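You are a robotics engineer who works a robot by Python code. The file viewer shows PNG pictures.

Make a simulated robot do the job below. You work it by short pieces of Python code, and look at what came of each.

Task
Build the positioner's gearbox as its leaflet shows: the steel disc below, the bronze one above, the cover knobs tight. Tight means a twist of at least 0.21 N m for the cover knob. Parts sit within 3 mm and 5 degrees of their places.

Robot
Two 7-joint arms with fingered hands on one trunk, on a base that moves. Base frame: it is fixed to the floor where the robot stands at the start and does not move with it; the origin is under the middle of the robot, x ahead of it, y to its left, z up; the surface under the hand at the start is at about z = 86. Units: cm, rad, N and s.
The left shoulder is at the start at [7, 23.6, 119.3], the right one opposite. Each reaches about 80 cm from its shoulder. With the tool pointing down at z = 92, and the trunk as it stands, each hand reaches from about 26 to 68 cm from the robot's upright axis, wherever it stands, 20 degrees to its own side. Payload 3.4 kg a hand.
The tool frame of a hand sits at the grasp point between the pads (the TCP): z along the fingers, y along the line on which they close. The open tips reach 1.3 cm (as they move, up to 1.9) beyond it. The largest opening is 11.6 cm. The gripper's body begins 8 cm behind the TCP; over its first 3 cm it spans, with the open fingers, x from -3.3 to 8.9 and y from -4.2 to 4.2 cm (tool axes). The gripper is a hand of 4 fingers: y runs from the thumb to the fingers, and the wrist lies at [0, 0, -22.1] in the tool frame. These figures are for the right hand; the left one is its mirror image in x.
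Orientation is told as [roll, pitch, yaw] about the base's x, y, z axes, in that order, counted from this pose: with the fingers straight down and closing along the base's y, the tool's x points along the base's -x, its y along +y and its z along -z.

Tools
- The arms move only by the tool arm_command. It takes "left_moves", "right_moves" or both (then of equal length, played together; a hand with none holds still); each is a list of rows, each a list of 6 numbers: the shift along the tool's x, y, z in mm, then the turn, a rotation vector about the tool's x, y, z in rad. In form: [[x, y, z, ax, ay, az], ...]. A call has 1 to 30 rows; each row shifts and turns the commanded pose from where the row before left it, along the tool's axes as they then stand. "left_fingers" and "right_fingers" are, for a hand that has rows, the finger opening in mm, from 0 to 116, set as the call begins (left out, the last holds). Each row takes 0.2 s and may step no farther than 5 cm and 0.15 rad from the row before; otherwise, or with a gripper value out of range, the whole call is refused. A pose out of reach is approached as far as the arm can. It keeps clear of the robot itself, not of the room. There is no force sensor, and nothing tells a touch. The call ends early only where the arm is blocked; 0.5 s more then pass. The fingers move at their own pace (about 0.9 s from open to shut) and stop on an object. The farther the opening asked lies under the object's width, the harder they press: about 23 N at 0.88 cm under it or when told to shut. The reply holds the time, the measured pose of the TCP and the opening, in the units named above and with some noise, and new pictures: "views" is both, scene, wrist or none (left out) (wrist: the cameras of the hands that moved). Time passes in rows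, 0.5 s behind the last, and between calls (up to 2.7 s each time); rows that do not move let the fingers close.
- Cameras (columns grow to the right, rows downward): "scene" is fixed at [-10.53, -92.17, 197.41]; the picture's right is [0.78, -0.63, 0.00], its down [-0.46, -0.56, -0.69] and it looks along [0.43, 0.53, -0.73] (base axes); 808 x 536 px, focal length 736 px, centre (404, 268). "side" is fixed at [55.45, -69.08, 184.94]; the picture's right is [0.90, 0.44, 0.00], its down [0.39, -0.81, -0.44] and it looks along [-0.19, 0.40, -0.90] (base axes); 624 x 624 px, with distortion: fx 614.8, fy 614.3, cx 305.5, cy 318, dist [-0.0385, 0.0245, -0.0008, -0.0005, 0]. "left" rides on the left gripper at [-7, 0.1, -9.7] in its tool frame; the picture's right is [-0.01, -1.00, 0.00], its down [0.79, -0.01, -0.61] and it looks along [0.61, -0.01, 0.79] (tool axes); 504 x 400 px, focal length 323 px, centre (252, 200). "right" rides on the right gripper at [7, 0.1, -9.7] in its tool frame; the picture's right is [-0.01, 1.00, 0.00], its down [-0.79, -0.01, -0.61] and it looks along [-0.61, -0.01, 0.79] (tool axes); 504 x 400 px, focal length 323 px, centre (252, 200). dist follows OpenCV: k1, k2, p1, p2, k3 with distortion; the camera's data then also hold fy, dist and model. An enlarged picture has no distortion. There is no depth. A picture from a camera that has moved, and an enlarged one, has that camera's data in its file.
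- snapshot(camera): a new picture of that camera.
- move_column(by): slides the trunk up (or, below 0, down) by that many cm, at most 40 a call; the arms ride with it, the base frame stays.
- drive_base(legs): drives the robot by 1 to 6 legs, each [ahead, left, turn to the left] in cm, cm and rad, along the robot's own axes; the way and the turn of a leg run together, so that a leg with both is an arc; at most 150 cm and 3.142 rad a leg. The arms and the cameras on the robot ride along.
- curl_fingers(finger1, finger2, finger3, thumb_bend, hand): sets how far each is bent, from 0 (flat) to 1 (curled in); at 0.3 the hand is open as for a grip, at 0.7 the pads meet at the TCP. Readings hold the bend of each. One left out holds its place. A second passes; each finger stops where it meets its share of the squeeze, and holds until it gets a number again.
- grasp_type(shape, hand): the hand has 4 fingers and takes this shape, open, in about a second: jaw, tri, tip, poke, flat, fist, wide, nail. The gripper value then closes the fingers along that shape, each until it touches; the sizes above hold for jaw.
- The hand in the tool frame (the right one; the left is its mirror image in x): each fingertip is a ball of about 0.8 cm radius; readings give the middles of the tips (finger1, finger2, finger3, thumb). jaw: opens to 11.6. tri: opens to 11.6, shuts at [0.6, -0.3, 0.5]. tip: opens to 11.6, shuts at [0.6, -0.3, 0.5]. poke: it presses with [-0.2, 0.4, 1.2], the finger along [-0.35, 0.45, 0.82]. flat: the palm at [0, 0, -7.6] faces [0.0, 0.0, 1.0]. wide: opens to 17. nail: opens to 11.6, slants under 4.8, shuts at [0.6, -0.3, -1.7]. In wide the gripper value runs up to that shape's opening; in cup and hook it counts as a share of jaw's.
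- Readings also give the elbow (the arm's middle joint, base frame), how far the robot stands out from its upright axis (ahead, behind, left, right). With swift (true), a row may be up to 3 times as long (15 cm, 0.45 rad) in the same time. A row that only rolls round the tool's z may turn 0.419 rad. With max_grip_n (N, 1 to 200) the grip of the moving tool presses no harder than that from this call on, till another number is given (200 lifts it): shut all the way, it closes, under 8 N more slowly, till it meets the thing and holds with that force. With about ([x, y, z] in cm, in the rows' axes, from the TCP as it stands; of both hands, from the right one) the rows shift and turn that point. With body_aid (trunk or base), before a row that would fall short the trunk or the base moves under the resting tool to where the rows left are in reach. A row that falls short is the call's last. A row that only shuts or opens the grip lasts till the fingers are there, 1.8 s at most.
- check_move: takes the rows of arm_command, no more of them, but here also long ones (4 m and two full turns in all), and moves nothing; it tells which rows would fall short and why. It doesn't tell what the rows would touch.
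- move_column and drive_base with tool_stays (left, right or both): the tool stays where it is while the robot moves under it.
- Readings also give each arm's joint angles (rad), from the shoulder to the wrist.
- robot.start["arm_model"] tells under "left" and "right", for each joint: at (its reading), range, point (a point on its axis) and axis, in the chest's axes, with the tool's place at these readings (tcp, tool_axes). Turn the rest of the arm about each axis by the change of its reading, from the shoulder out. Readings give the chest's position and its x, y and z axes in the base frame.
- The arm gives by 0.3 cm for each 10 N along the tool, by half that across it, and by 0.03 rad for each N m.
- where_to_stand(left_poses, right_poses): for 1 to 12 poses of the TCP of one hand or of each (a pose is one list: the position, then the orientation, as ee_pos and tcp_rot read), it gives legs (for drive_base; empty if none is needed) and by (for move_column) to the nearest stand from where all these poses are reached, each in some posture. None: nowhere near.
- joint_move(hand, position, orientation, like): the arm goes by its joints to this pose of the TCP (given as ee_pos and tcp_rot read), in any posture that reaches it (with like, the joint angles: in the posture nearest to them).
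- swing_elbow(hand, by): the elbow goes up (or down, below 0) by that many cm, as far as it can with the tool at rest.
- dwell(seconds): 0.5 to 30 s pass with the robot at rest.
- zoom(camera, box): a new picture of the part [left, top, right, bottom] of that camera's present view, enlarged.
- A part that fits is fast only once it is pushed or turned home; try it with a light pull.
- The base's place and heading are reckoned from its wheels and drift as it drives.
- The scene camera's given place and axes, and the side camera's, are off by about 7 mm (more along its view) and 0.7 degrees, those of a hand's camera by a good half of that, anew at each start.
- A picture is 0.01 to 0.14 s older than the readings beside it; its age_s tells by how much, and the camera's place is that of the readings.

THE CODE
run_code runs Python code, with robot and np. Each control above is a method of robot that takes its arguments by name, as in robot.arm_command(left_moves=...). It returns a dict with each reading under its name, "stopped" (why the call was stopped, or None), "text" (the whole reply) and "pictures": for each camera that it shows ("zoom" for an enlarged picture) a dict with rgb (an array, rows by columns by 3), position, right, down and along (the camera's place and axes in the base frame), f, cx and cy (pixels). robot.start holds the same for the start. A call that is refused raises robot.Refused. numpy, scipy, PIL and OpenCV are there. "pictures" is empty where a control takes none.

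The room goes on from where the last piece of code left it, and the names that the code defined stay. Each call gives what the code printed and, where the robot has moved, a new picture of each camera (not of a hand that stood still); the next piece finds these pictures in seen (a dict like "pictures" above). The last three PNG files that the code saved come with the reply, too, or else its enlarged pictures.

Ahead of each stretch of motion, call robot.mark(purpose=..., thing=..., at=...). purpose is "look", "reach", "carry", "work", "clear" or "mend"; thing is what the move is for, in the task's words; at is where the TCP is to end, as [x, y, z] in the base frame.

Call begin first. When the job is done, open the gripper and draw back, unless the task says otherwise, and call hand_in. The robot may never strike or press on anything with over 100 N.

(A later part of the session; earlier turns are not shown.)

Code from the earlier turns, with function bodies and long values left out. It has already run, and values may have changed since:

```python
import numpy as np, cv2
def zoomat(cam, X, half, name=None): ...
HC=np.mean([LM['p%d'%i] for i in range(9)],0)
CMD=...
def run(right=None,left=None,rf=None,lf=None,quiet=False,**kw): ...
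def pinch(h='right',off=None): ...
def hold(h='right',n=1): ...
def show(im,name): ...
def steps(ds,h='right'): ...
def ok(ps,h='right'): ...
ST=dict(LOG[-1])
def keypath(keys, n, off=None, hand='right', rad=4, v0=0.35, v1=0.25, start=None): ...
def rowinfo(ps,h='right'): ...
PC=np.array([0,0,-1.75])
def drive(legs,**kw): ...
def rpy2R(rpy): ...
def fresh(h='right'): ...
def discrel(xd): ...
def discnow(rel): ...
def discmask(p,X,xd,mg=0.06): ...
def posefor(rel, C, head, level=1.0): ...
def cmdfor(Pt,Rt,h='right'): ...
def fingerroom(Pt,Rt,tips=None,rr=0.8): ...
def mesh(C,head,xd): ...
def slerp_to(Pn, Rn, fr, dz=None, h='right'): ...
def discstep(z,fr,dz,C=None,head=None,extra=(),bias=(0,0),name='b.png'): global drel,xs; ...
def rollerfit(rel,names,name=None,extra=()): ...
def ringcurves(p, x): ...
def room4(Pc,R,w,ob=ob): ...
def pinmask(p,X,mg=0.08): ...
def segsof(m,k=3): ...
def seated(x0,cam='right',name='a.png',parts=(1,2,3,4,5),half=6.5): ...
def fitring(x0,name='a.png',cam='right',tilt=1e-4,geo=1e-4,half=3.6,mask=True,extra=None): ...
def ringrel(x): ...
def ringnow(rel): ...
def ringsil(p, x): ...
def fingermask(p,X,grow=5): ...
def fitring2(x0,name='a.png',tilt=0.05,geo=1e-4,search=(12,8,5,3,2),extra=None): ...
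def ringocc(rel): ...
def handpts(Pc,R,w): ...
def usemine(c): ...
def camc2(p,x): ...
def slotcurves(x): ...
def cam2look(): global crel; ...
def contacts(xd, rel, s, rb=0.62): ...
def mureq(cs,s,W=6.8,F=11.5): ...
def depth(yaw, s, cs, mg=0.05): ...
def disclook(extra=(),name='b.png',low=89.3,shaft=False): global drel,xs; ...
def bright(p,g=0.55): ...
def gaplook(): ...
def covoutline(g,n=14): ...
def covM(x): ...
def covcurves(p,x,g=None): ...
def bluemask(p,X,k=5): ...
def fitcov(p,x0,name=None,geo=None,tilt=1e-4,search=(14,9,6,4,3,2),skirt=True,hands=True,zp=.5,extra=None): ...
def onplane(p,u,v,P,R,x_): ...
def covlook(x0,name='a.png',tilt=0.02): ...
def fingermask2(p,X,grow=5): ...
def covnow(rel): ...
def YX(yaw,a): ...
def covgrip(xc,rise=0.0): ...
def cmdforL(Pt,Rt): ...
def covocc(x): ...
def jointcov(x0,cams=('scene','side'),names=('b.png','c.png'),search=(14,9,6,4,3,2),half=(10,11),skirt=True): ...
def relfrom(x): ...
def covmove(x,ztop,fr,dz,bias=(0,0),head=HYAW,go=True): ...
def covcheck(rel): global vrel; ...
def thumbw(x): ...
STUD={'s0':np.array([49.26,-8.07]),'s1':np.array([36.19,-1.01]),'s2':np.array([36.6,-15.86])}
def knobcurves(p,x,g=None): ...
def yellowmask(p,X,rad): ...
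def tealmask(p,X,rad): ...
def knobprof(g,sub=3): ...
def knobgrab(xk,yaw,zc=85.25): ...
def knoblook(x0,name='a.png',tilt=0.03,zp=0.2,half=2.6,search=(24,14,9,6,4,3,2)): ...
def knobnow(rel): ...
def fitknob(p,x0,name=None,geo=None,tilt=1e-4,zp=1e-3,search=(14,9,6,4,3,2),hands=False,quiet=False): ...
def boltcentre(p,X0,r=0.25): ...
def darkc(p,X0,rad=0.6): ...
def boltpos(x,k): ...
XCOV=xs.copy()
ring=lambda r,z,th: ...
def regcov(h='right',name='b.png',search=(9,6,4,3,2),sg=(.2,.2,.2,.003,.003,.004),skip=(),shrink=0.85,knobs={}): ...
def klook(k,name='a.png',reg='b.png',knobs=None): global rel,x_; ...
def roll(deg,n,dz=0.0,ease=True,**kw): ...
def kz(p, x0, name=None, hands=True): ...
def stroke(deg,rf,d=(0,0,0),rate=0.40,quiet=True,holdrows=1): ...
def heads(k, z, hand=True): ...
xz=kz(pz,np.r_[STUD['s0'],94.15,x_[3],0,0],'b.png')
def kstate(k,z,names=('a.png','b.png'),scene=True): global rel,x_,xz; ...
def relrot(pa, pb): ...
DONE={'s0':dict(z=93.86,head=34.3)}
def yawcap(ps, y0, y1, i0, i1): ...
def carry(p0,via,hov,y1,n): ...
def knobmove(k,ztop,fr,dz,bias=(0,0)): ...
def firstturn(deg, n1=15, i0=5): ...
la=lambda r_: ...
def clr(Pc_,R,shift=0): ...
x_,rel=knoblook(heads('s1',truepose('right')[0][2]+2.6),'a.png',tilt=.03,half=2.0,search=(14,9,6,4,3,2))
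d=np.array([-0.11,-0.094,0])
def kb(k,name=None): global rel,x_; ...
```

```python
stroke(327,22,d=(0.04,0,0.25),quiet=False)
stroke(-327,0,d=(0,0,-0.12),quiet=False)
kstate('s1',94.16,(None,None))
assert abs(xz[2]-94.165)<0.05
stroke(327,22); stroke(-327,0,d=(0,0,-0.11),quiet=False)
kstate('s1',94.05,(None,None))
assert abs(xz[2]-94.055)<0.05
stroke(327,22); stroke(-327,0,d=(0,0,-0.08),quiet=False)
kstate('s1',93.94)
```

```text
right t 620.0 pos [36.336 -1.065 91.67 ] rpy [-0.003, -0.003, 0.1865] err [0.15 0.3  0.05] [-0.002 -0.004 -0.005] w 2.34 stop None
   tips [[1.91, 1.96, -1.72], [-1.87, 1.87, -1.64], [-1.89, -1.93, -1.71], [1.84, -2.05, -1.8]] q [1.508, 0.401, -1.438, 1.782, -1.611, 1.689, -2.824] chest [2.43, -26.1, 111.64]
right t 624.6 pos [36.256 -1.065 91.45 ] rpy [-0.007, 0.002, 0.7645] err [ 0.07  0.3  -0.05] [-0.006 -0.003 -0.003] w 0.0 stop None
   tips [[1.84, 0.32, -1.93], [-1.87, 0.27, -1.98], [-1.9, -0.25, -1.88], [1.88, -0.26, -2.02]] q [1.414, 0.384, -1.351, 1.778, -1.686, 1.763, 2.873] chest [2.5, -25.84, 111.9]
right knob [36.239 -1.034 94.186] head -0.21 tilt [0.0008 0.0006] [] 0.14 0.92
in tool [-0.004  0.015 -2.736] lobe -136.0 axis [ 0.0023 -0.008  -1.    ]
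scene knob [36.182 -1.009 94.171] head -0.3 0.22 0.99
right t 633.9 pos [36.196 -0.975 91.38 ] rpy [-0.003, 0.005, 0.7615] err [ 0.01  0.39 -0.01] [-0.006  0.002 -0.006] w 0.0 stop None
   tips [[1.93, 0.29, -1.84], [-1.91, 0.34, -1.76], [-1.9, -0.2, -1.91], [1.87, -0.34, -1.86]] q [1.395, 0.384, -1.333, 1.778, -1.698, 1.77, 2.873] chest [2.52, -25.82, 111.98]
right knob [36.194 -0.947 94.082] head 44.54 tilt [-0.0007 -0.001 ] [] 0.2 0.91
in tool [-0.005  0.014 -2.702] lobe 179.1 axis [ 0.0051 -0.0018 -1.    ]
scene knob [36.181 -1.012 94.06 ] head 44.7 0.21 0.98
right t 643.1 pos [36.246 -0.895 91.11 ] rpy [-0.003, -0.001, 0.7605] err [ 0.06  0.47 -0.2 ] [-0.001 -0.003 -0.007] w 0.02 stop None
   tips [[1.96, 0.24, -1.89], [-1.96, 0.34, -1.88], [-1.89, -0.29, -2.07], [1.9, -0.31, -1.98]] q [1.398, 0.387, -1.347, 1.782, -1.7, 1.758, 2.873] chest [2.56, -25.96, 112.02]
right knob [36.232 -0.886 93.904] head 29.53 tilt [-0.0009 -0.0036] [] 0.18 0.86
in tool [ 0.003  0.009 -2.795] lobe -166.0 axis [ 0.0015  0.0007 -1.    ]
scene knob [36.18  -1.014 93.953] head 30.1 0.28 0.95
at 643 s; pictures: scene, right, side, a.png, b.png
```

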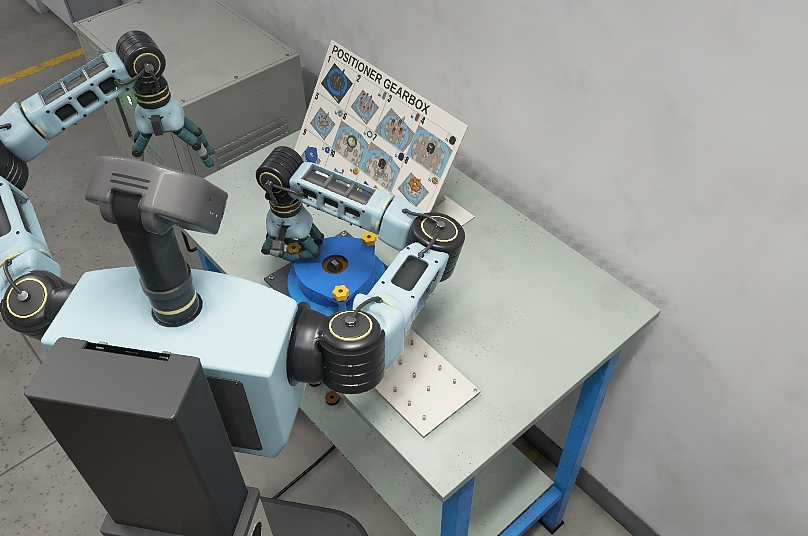

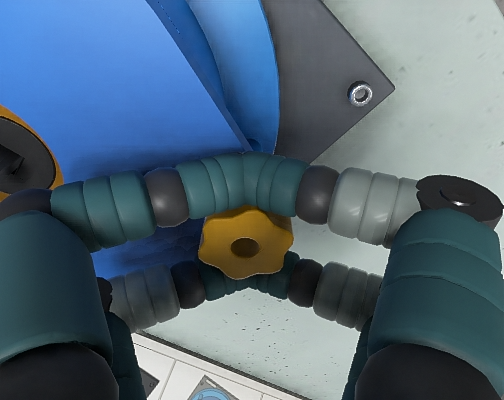

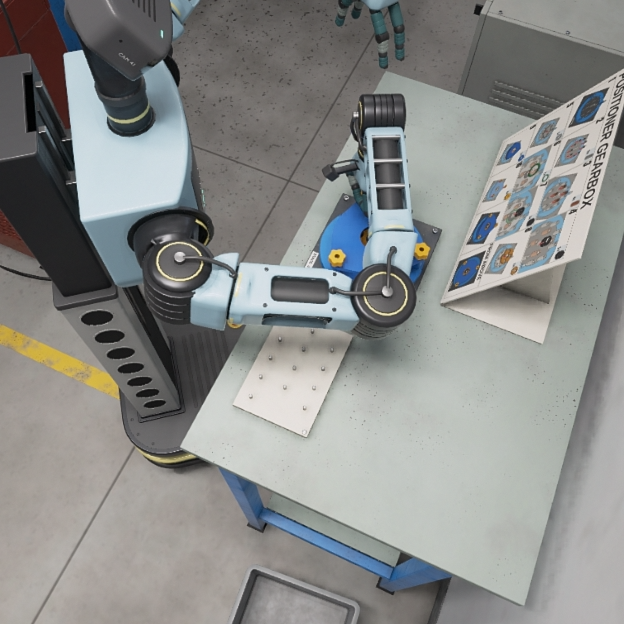

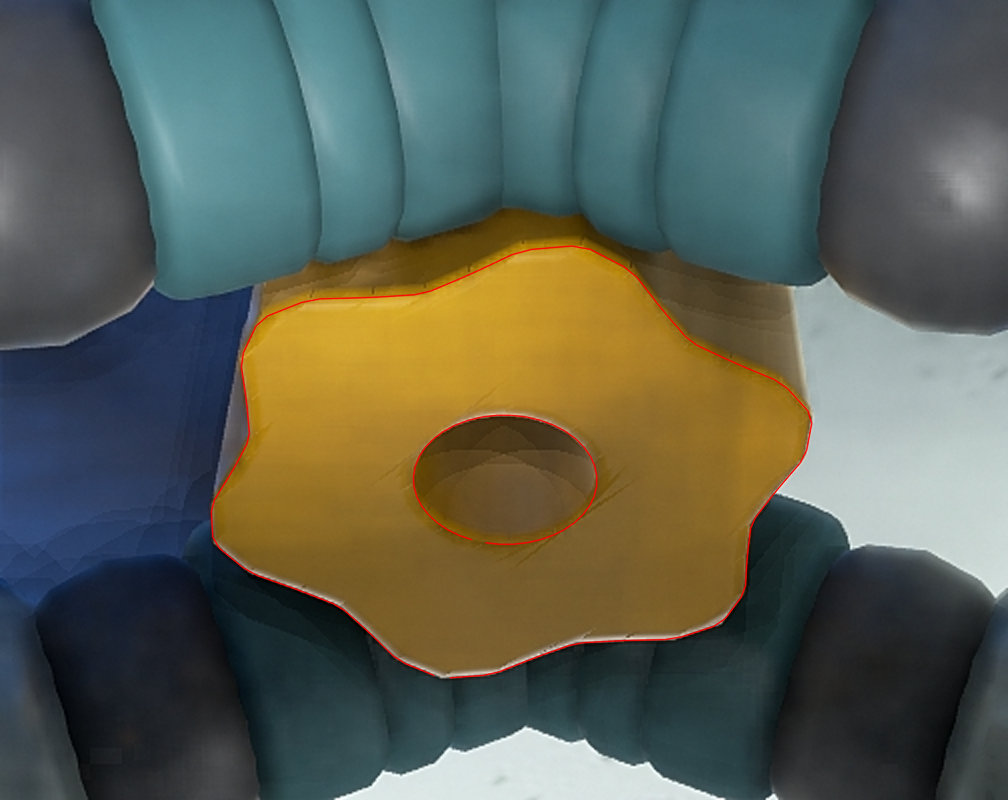

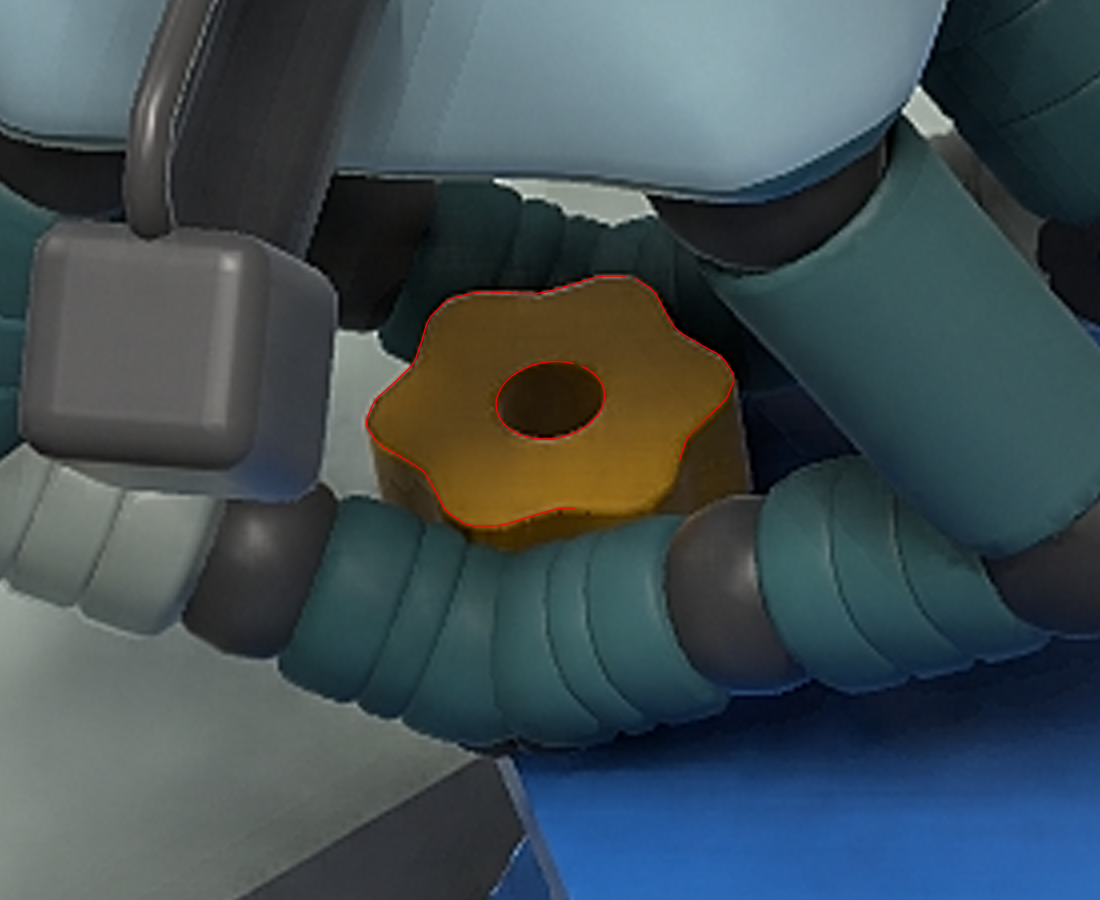

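```python
stroke(310,22,d=(0,0,0.1),quiet=False)
stroke(-310,0,d=(0,0,-0.03),quiet=False,holdrows=2)
kstate('s1',93.87); rotA=ST['right_tcp_rot']; qA=ST['right_joint angles']; relA=rel
```

```text
right t 647.6 pos [36.266 -1.085 91.44 ] rpy [-0.003, -0.005, -0.1115] err [0.08 0.28 0.03] [-0.004 -0.005 -0.007] w 2.28 stop None
   tips [[1.96, 1.91, -1.83], [-1.91, 1.9, -1.82], [-1.86, -1.95, -1.73], [1.88, -1.9, -1.8]] q [1.503, 0.403, -1.45, 1.78, -1.616, 1.679, -2.531] chest [2.58, -26.04, 112.02]
right t 652.2 pos [36.196 -0.885 91.41 ] rpy [-0.005, 0.003, 0.7775] err [0.01 0.48 0.03] [-0.006 -0.001  0.01 ] w 0.0 stop None
   tips [[1.87, 0.02, -1.96], [-1.85, 0.68, -1.83], [-1.94, 0.07, -1.94], [1.9, -0.55, -1.8]] q [1.396, 0.379, -1.339, 1.773, -1.7, 1.77, 2.855] chest [2.45, -25.98, 111.99]
right knob [36.269 -0.953 93.898] head 6.29 tilt [0.0023 0.0026] [] 0.12 0.95
in tool [ 0.002 -0.114 -2.488] lobe -141.7 axis [ 0.0025 -0.0092 -1.    ]
scene knob [36.182 -1.008 93.868] head 5.9 0.22 0.9
at 652 s; pictures: scene, side, a.png, b.png
```

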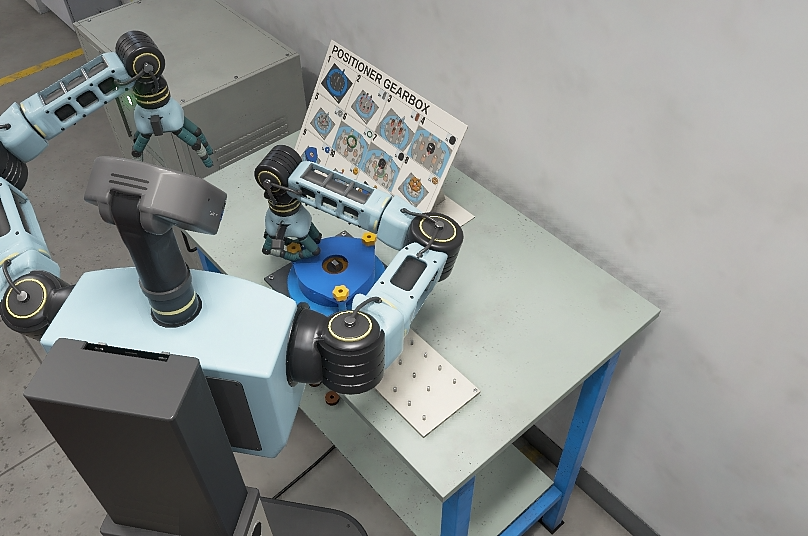

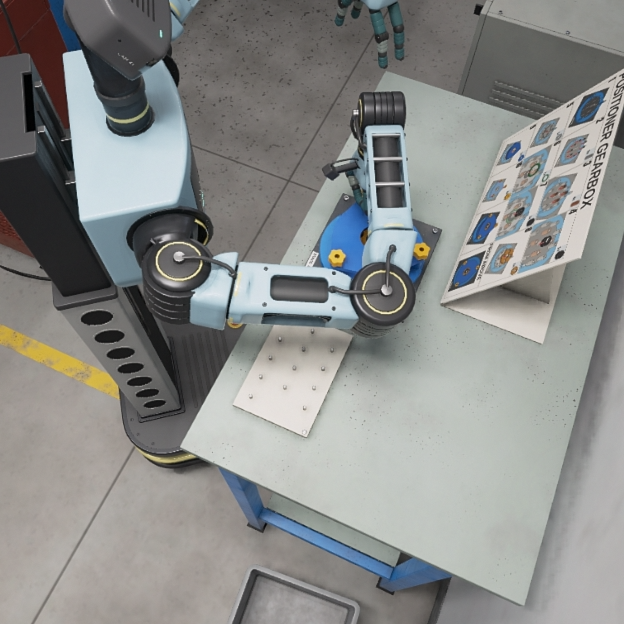

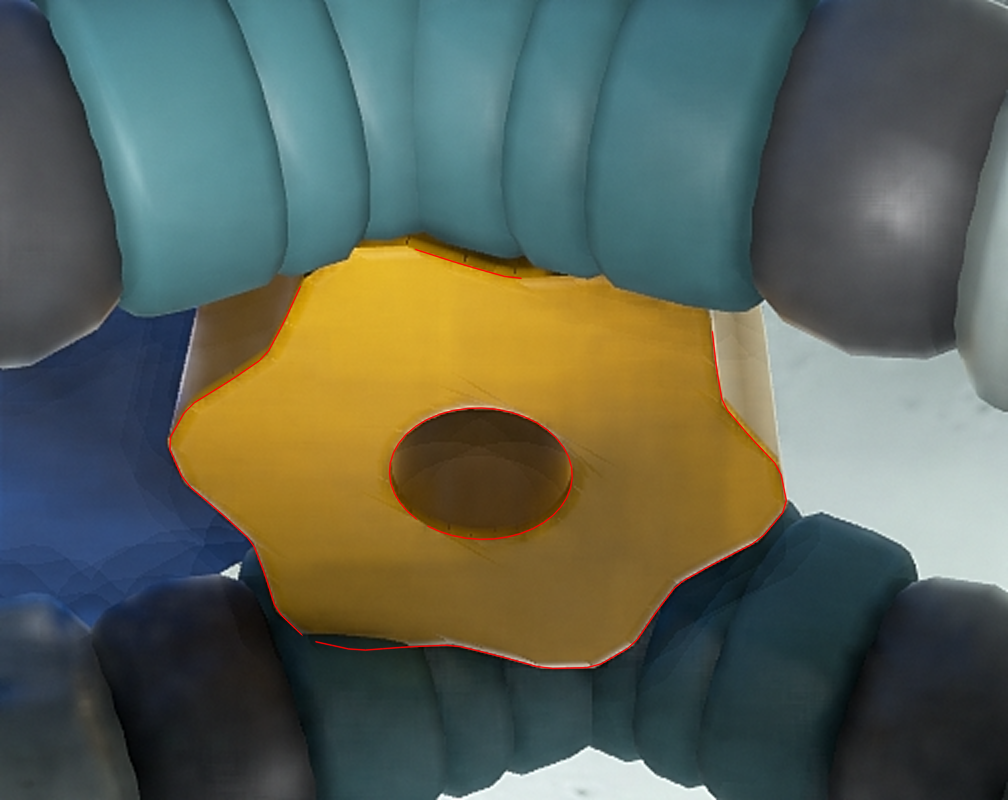

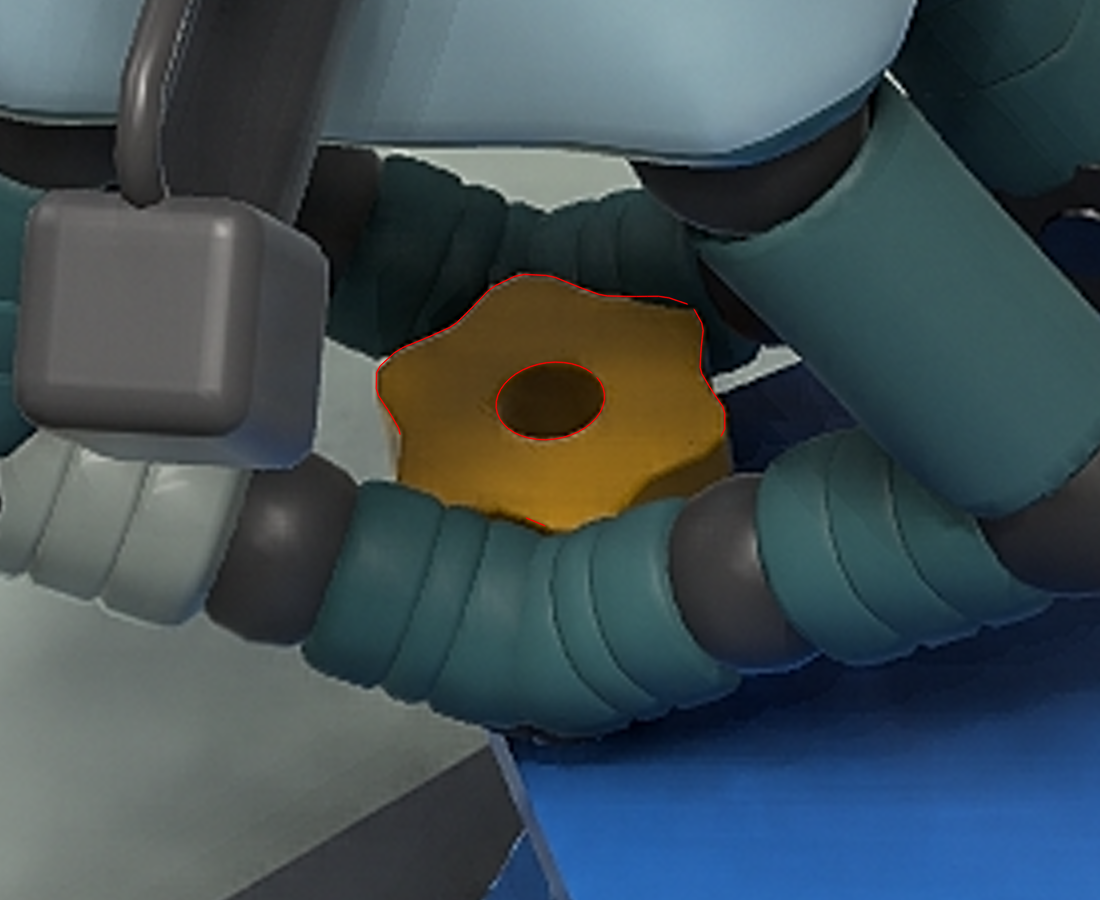

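```python
robot.mark(purpose='clear',thing='cover knob',at=[42,-36,106])
run(right=hold('right',1),rf=26)
kstate('s1',93.87,(None,'b.png'))
print('yaw',rotA[2],ST['right_tcp_rot'][2],'j7',qA[6],ST['right_joint angles'][6],'lobe',la(relA),la(rel))
DONE['s1']=dict(z=xz[2],head=np.degrees(xz[3])); print(DONE)
for k in('s0','s2'):
    for cam in('scene','side'):
        p=zoomat(cam,np.r_[STUD[k],93.5],3); kz(p,np.r_[STUD[k],93.86,np.radians(DONE[k]['head']),0,0],None,hands=False)
```

```text
right t 653.3 pos [36.216 -0.975 91.34 ] rpy [-0.004, 0.005, 0.7645] err [ 0.03  0.39 -0.04] [-0.006  0.001 -0.003] w 2.75 stop None
   tips [[1.89, 2.21, -1.8], [-1.86, 2.07, -1.71], [-1.84, -2.12, -1.75], [1.97, -2.21, -1.77]] q [1.395, 0.384, -1.335, 1.777, -1.698, 1.772, 2.866] chest [2.46, -26.11, 112.1]
right knob [36.191 -0.875 93.758] head 6.63 tilt [ 0.0233 -0.0174] [] 0.63 0.62
in tool [-0.041  0.08  -2.419] lobe -142.8 axis [ 0.0331 -0.0087 -0.9994]
scene knob [36.179 -1.016 93.875] head 6.8 0.32 0.89
yaw 0.7775 0.7645 j7 2.855 2.866 lobe -141.72080712122113 -142.7747825167755
{'s0': {'z': 93.86, 'head': 34.3}, 's2': {'z': np.float64(93.8726504543361), 'head': np.float64(29.765583629979695)}, 's1': {'z': np.float64(93.8753450328723), 'head': np.float64(6.773958289761611)}}
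scene knob [49.262 -8.074 93.858] head 34.4 0.13 0.92
side knob [49.259 -8.077 93.848] head 34.4 0.3 0.89
scene knob [ 36.585 -15.875  93.877] head 29.9 0.32 0.98
side knob [ 36.609 -15.887  93.897] head 29.9 0.22 0.99
at 653 s; pictures: scene, right, side, b.png
```

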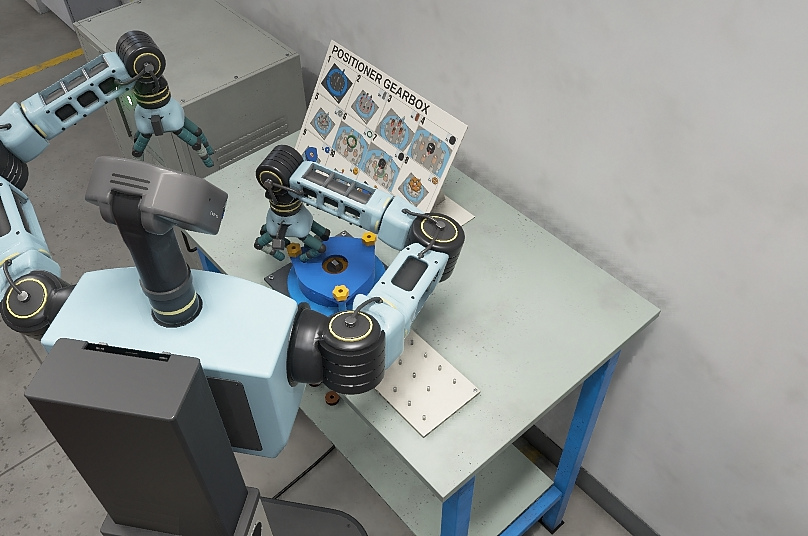

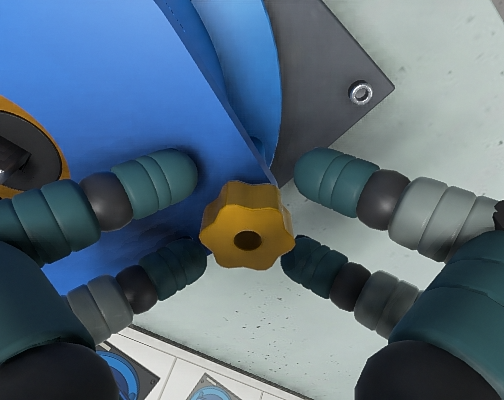

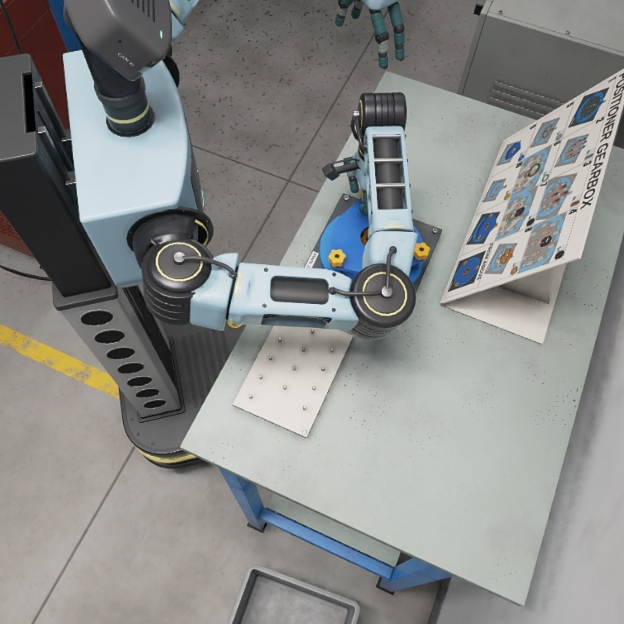

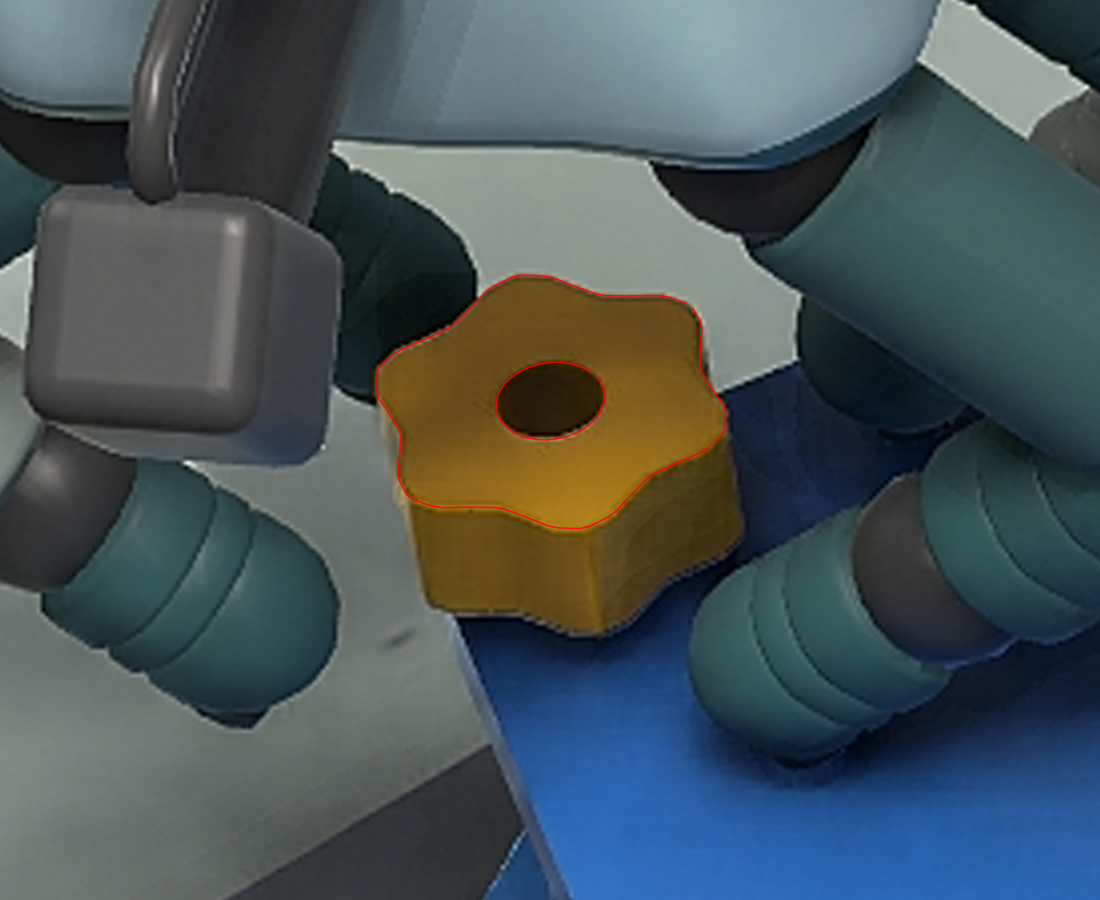

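```python
p0=pinch('right',PC)
psR=keypath([(p0,44,0),(p0+[0,0,8],44,0),(np.r_[48,-38,107.5],44,0)],18,off=PC,rad=4,v0=.2,v1=.25); rowinfo(psR); ok(psR)
robot.mark(purpose='clear',thing='cover knob',at=[48,-38,105.7])
run(right=psR,rf=46); fresh('right'); fresh('left')
xs=jointcov(XCOV,names=(None,None))
for k in STUD:
    for cam in('scene','side'):
        p=zoomat(cam,np.r_[STUD[k],93.5],3); print(k,end=' '); kz(p,np.r_[STUD[k],93.86,np.radians(DONE[k]['head']),0,0],None,hands=False)
zoomat('side',np.r_[HC[:2],91],12,'a.png'); zoomat('scene',np.r_[46,-4,93],17,'b.png')
p=robot.snapshot(camera='scene')['pictures']['scene']; p2=robot.snapshot(camera='side')['pictures']['side']
s0_=robot.start['pictures']; show(np.vstack([np.hstack([s0_['scene']['rgb'],cv2.resize(s0_['side']['rgb'],(536,536))]),np.hstack([p['rgb'],cv2.resize(p2['rgb'],(536,536))])]),'c.png')
```

```text
max step 32.0 max turn 0.0 n 18
right t 658.3 pos [ 47.707 -37.775 105.68 ] rpy [-0.002, -0.002, 0.7605] err [-0.29  0.23 -0.07] [-0.    -0.003 -0.007] w 4.51 stop None
   tips [[1.94, 2.9, -1.48], [-1.85, 2.75, -1.33], [-1.91, -2.66, -1.44], [1.94, -2.86, -1.43]] q [1.538, 1.787, -0.939, 2.276, -1.152, 2.009, 2.094] chest [2.51, -26.14, 112.17]
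joint cover [40.635 -8.344 92.084] off [-0.05  -0.034] head 1.58 tilt [-0.0011 -0.001 ] med 0.13
s0 scene knob [49.258 -8.08  93.864] head 34.4 0.21 0.99
s0 side knob [49.283 -8.38  94.294] head 34.6 0.17 0.99
s1 scene knob [36.182 -1.016 93.871] head 6.8 0.24 0.97
s1 side knob [36.192 -1.023 93.863] head 6.8 0.19 0.99
s2 scene knob [ 36.585 -15.874  93.877] head 29.9 0.32 0.98
s2 side knob [ 36.601 -15.867  93.868] head 29.9 0.18 0.96
at 658 s; pictures: scene, right, side, a.png, b.png, c.png
```

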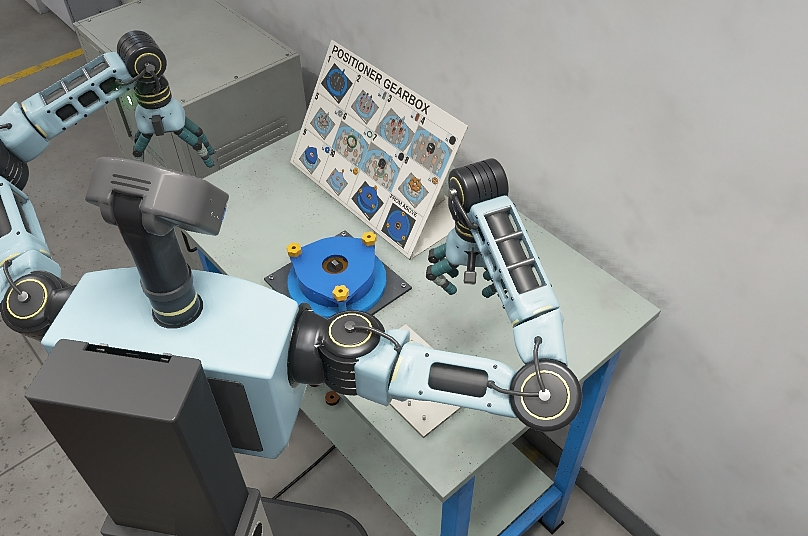

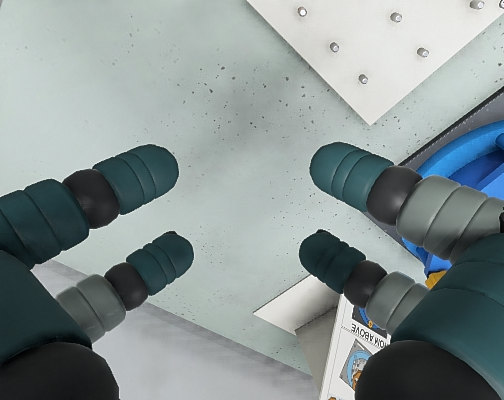

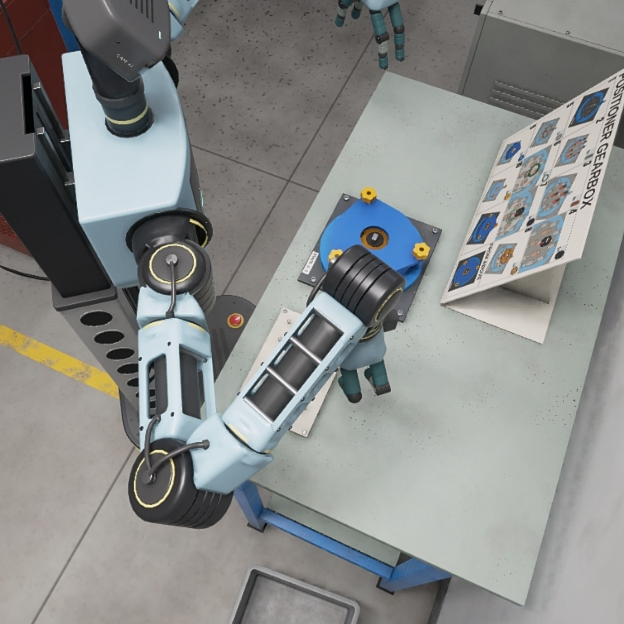

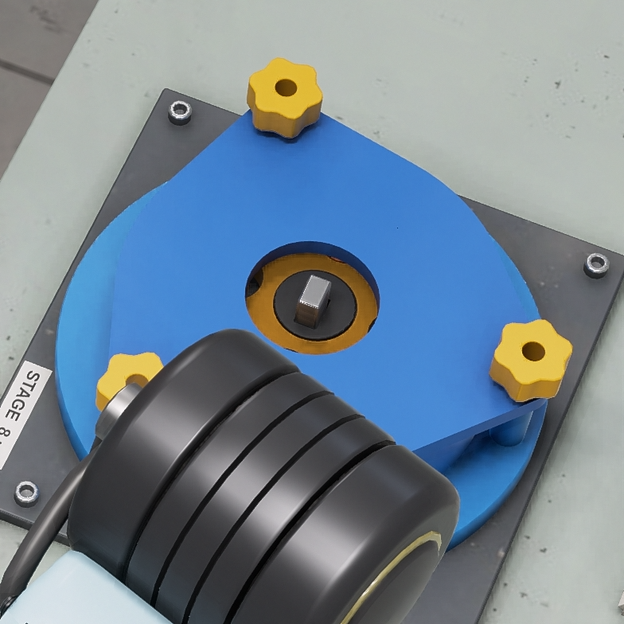

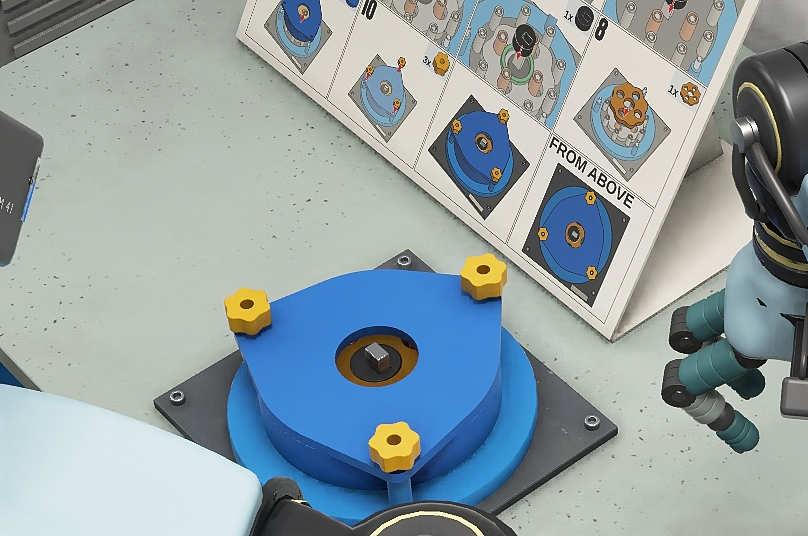

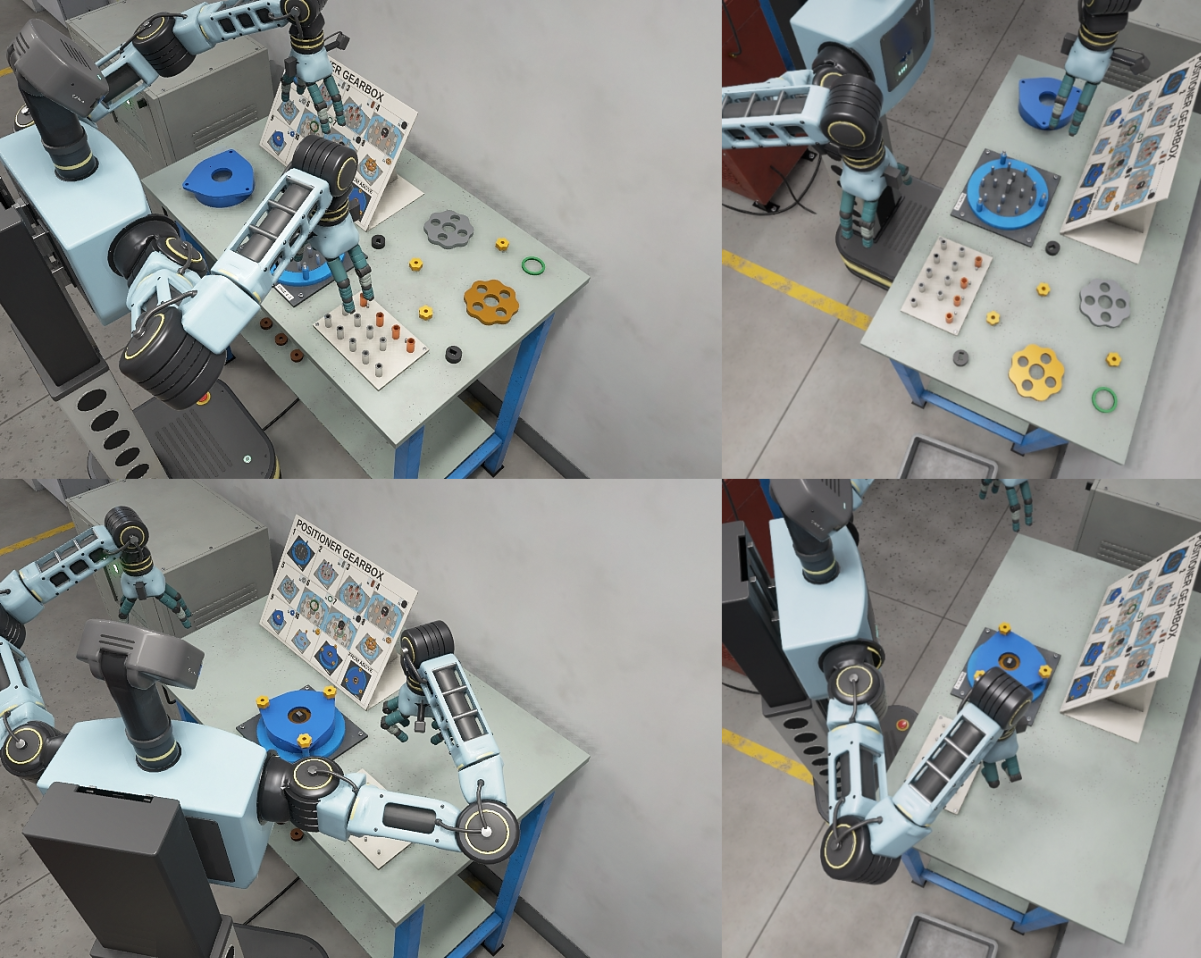

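Request:
hand_in()

```text
Handed in.
```

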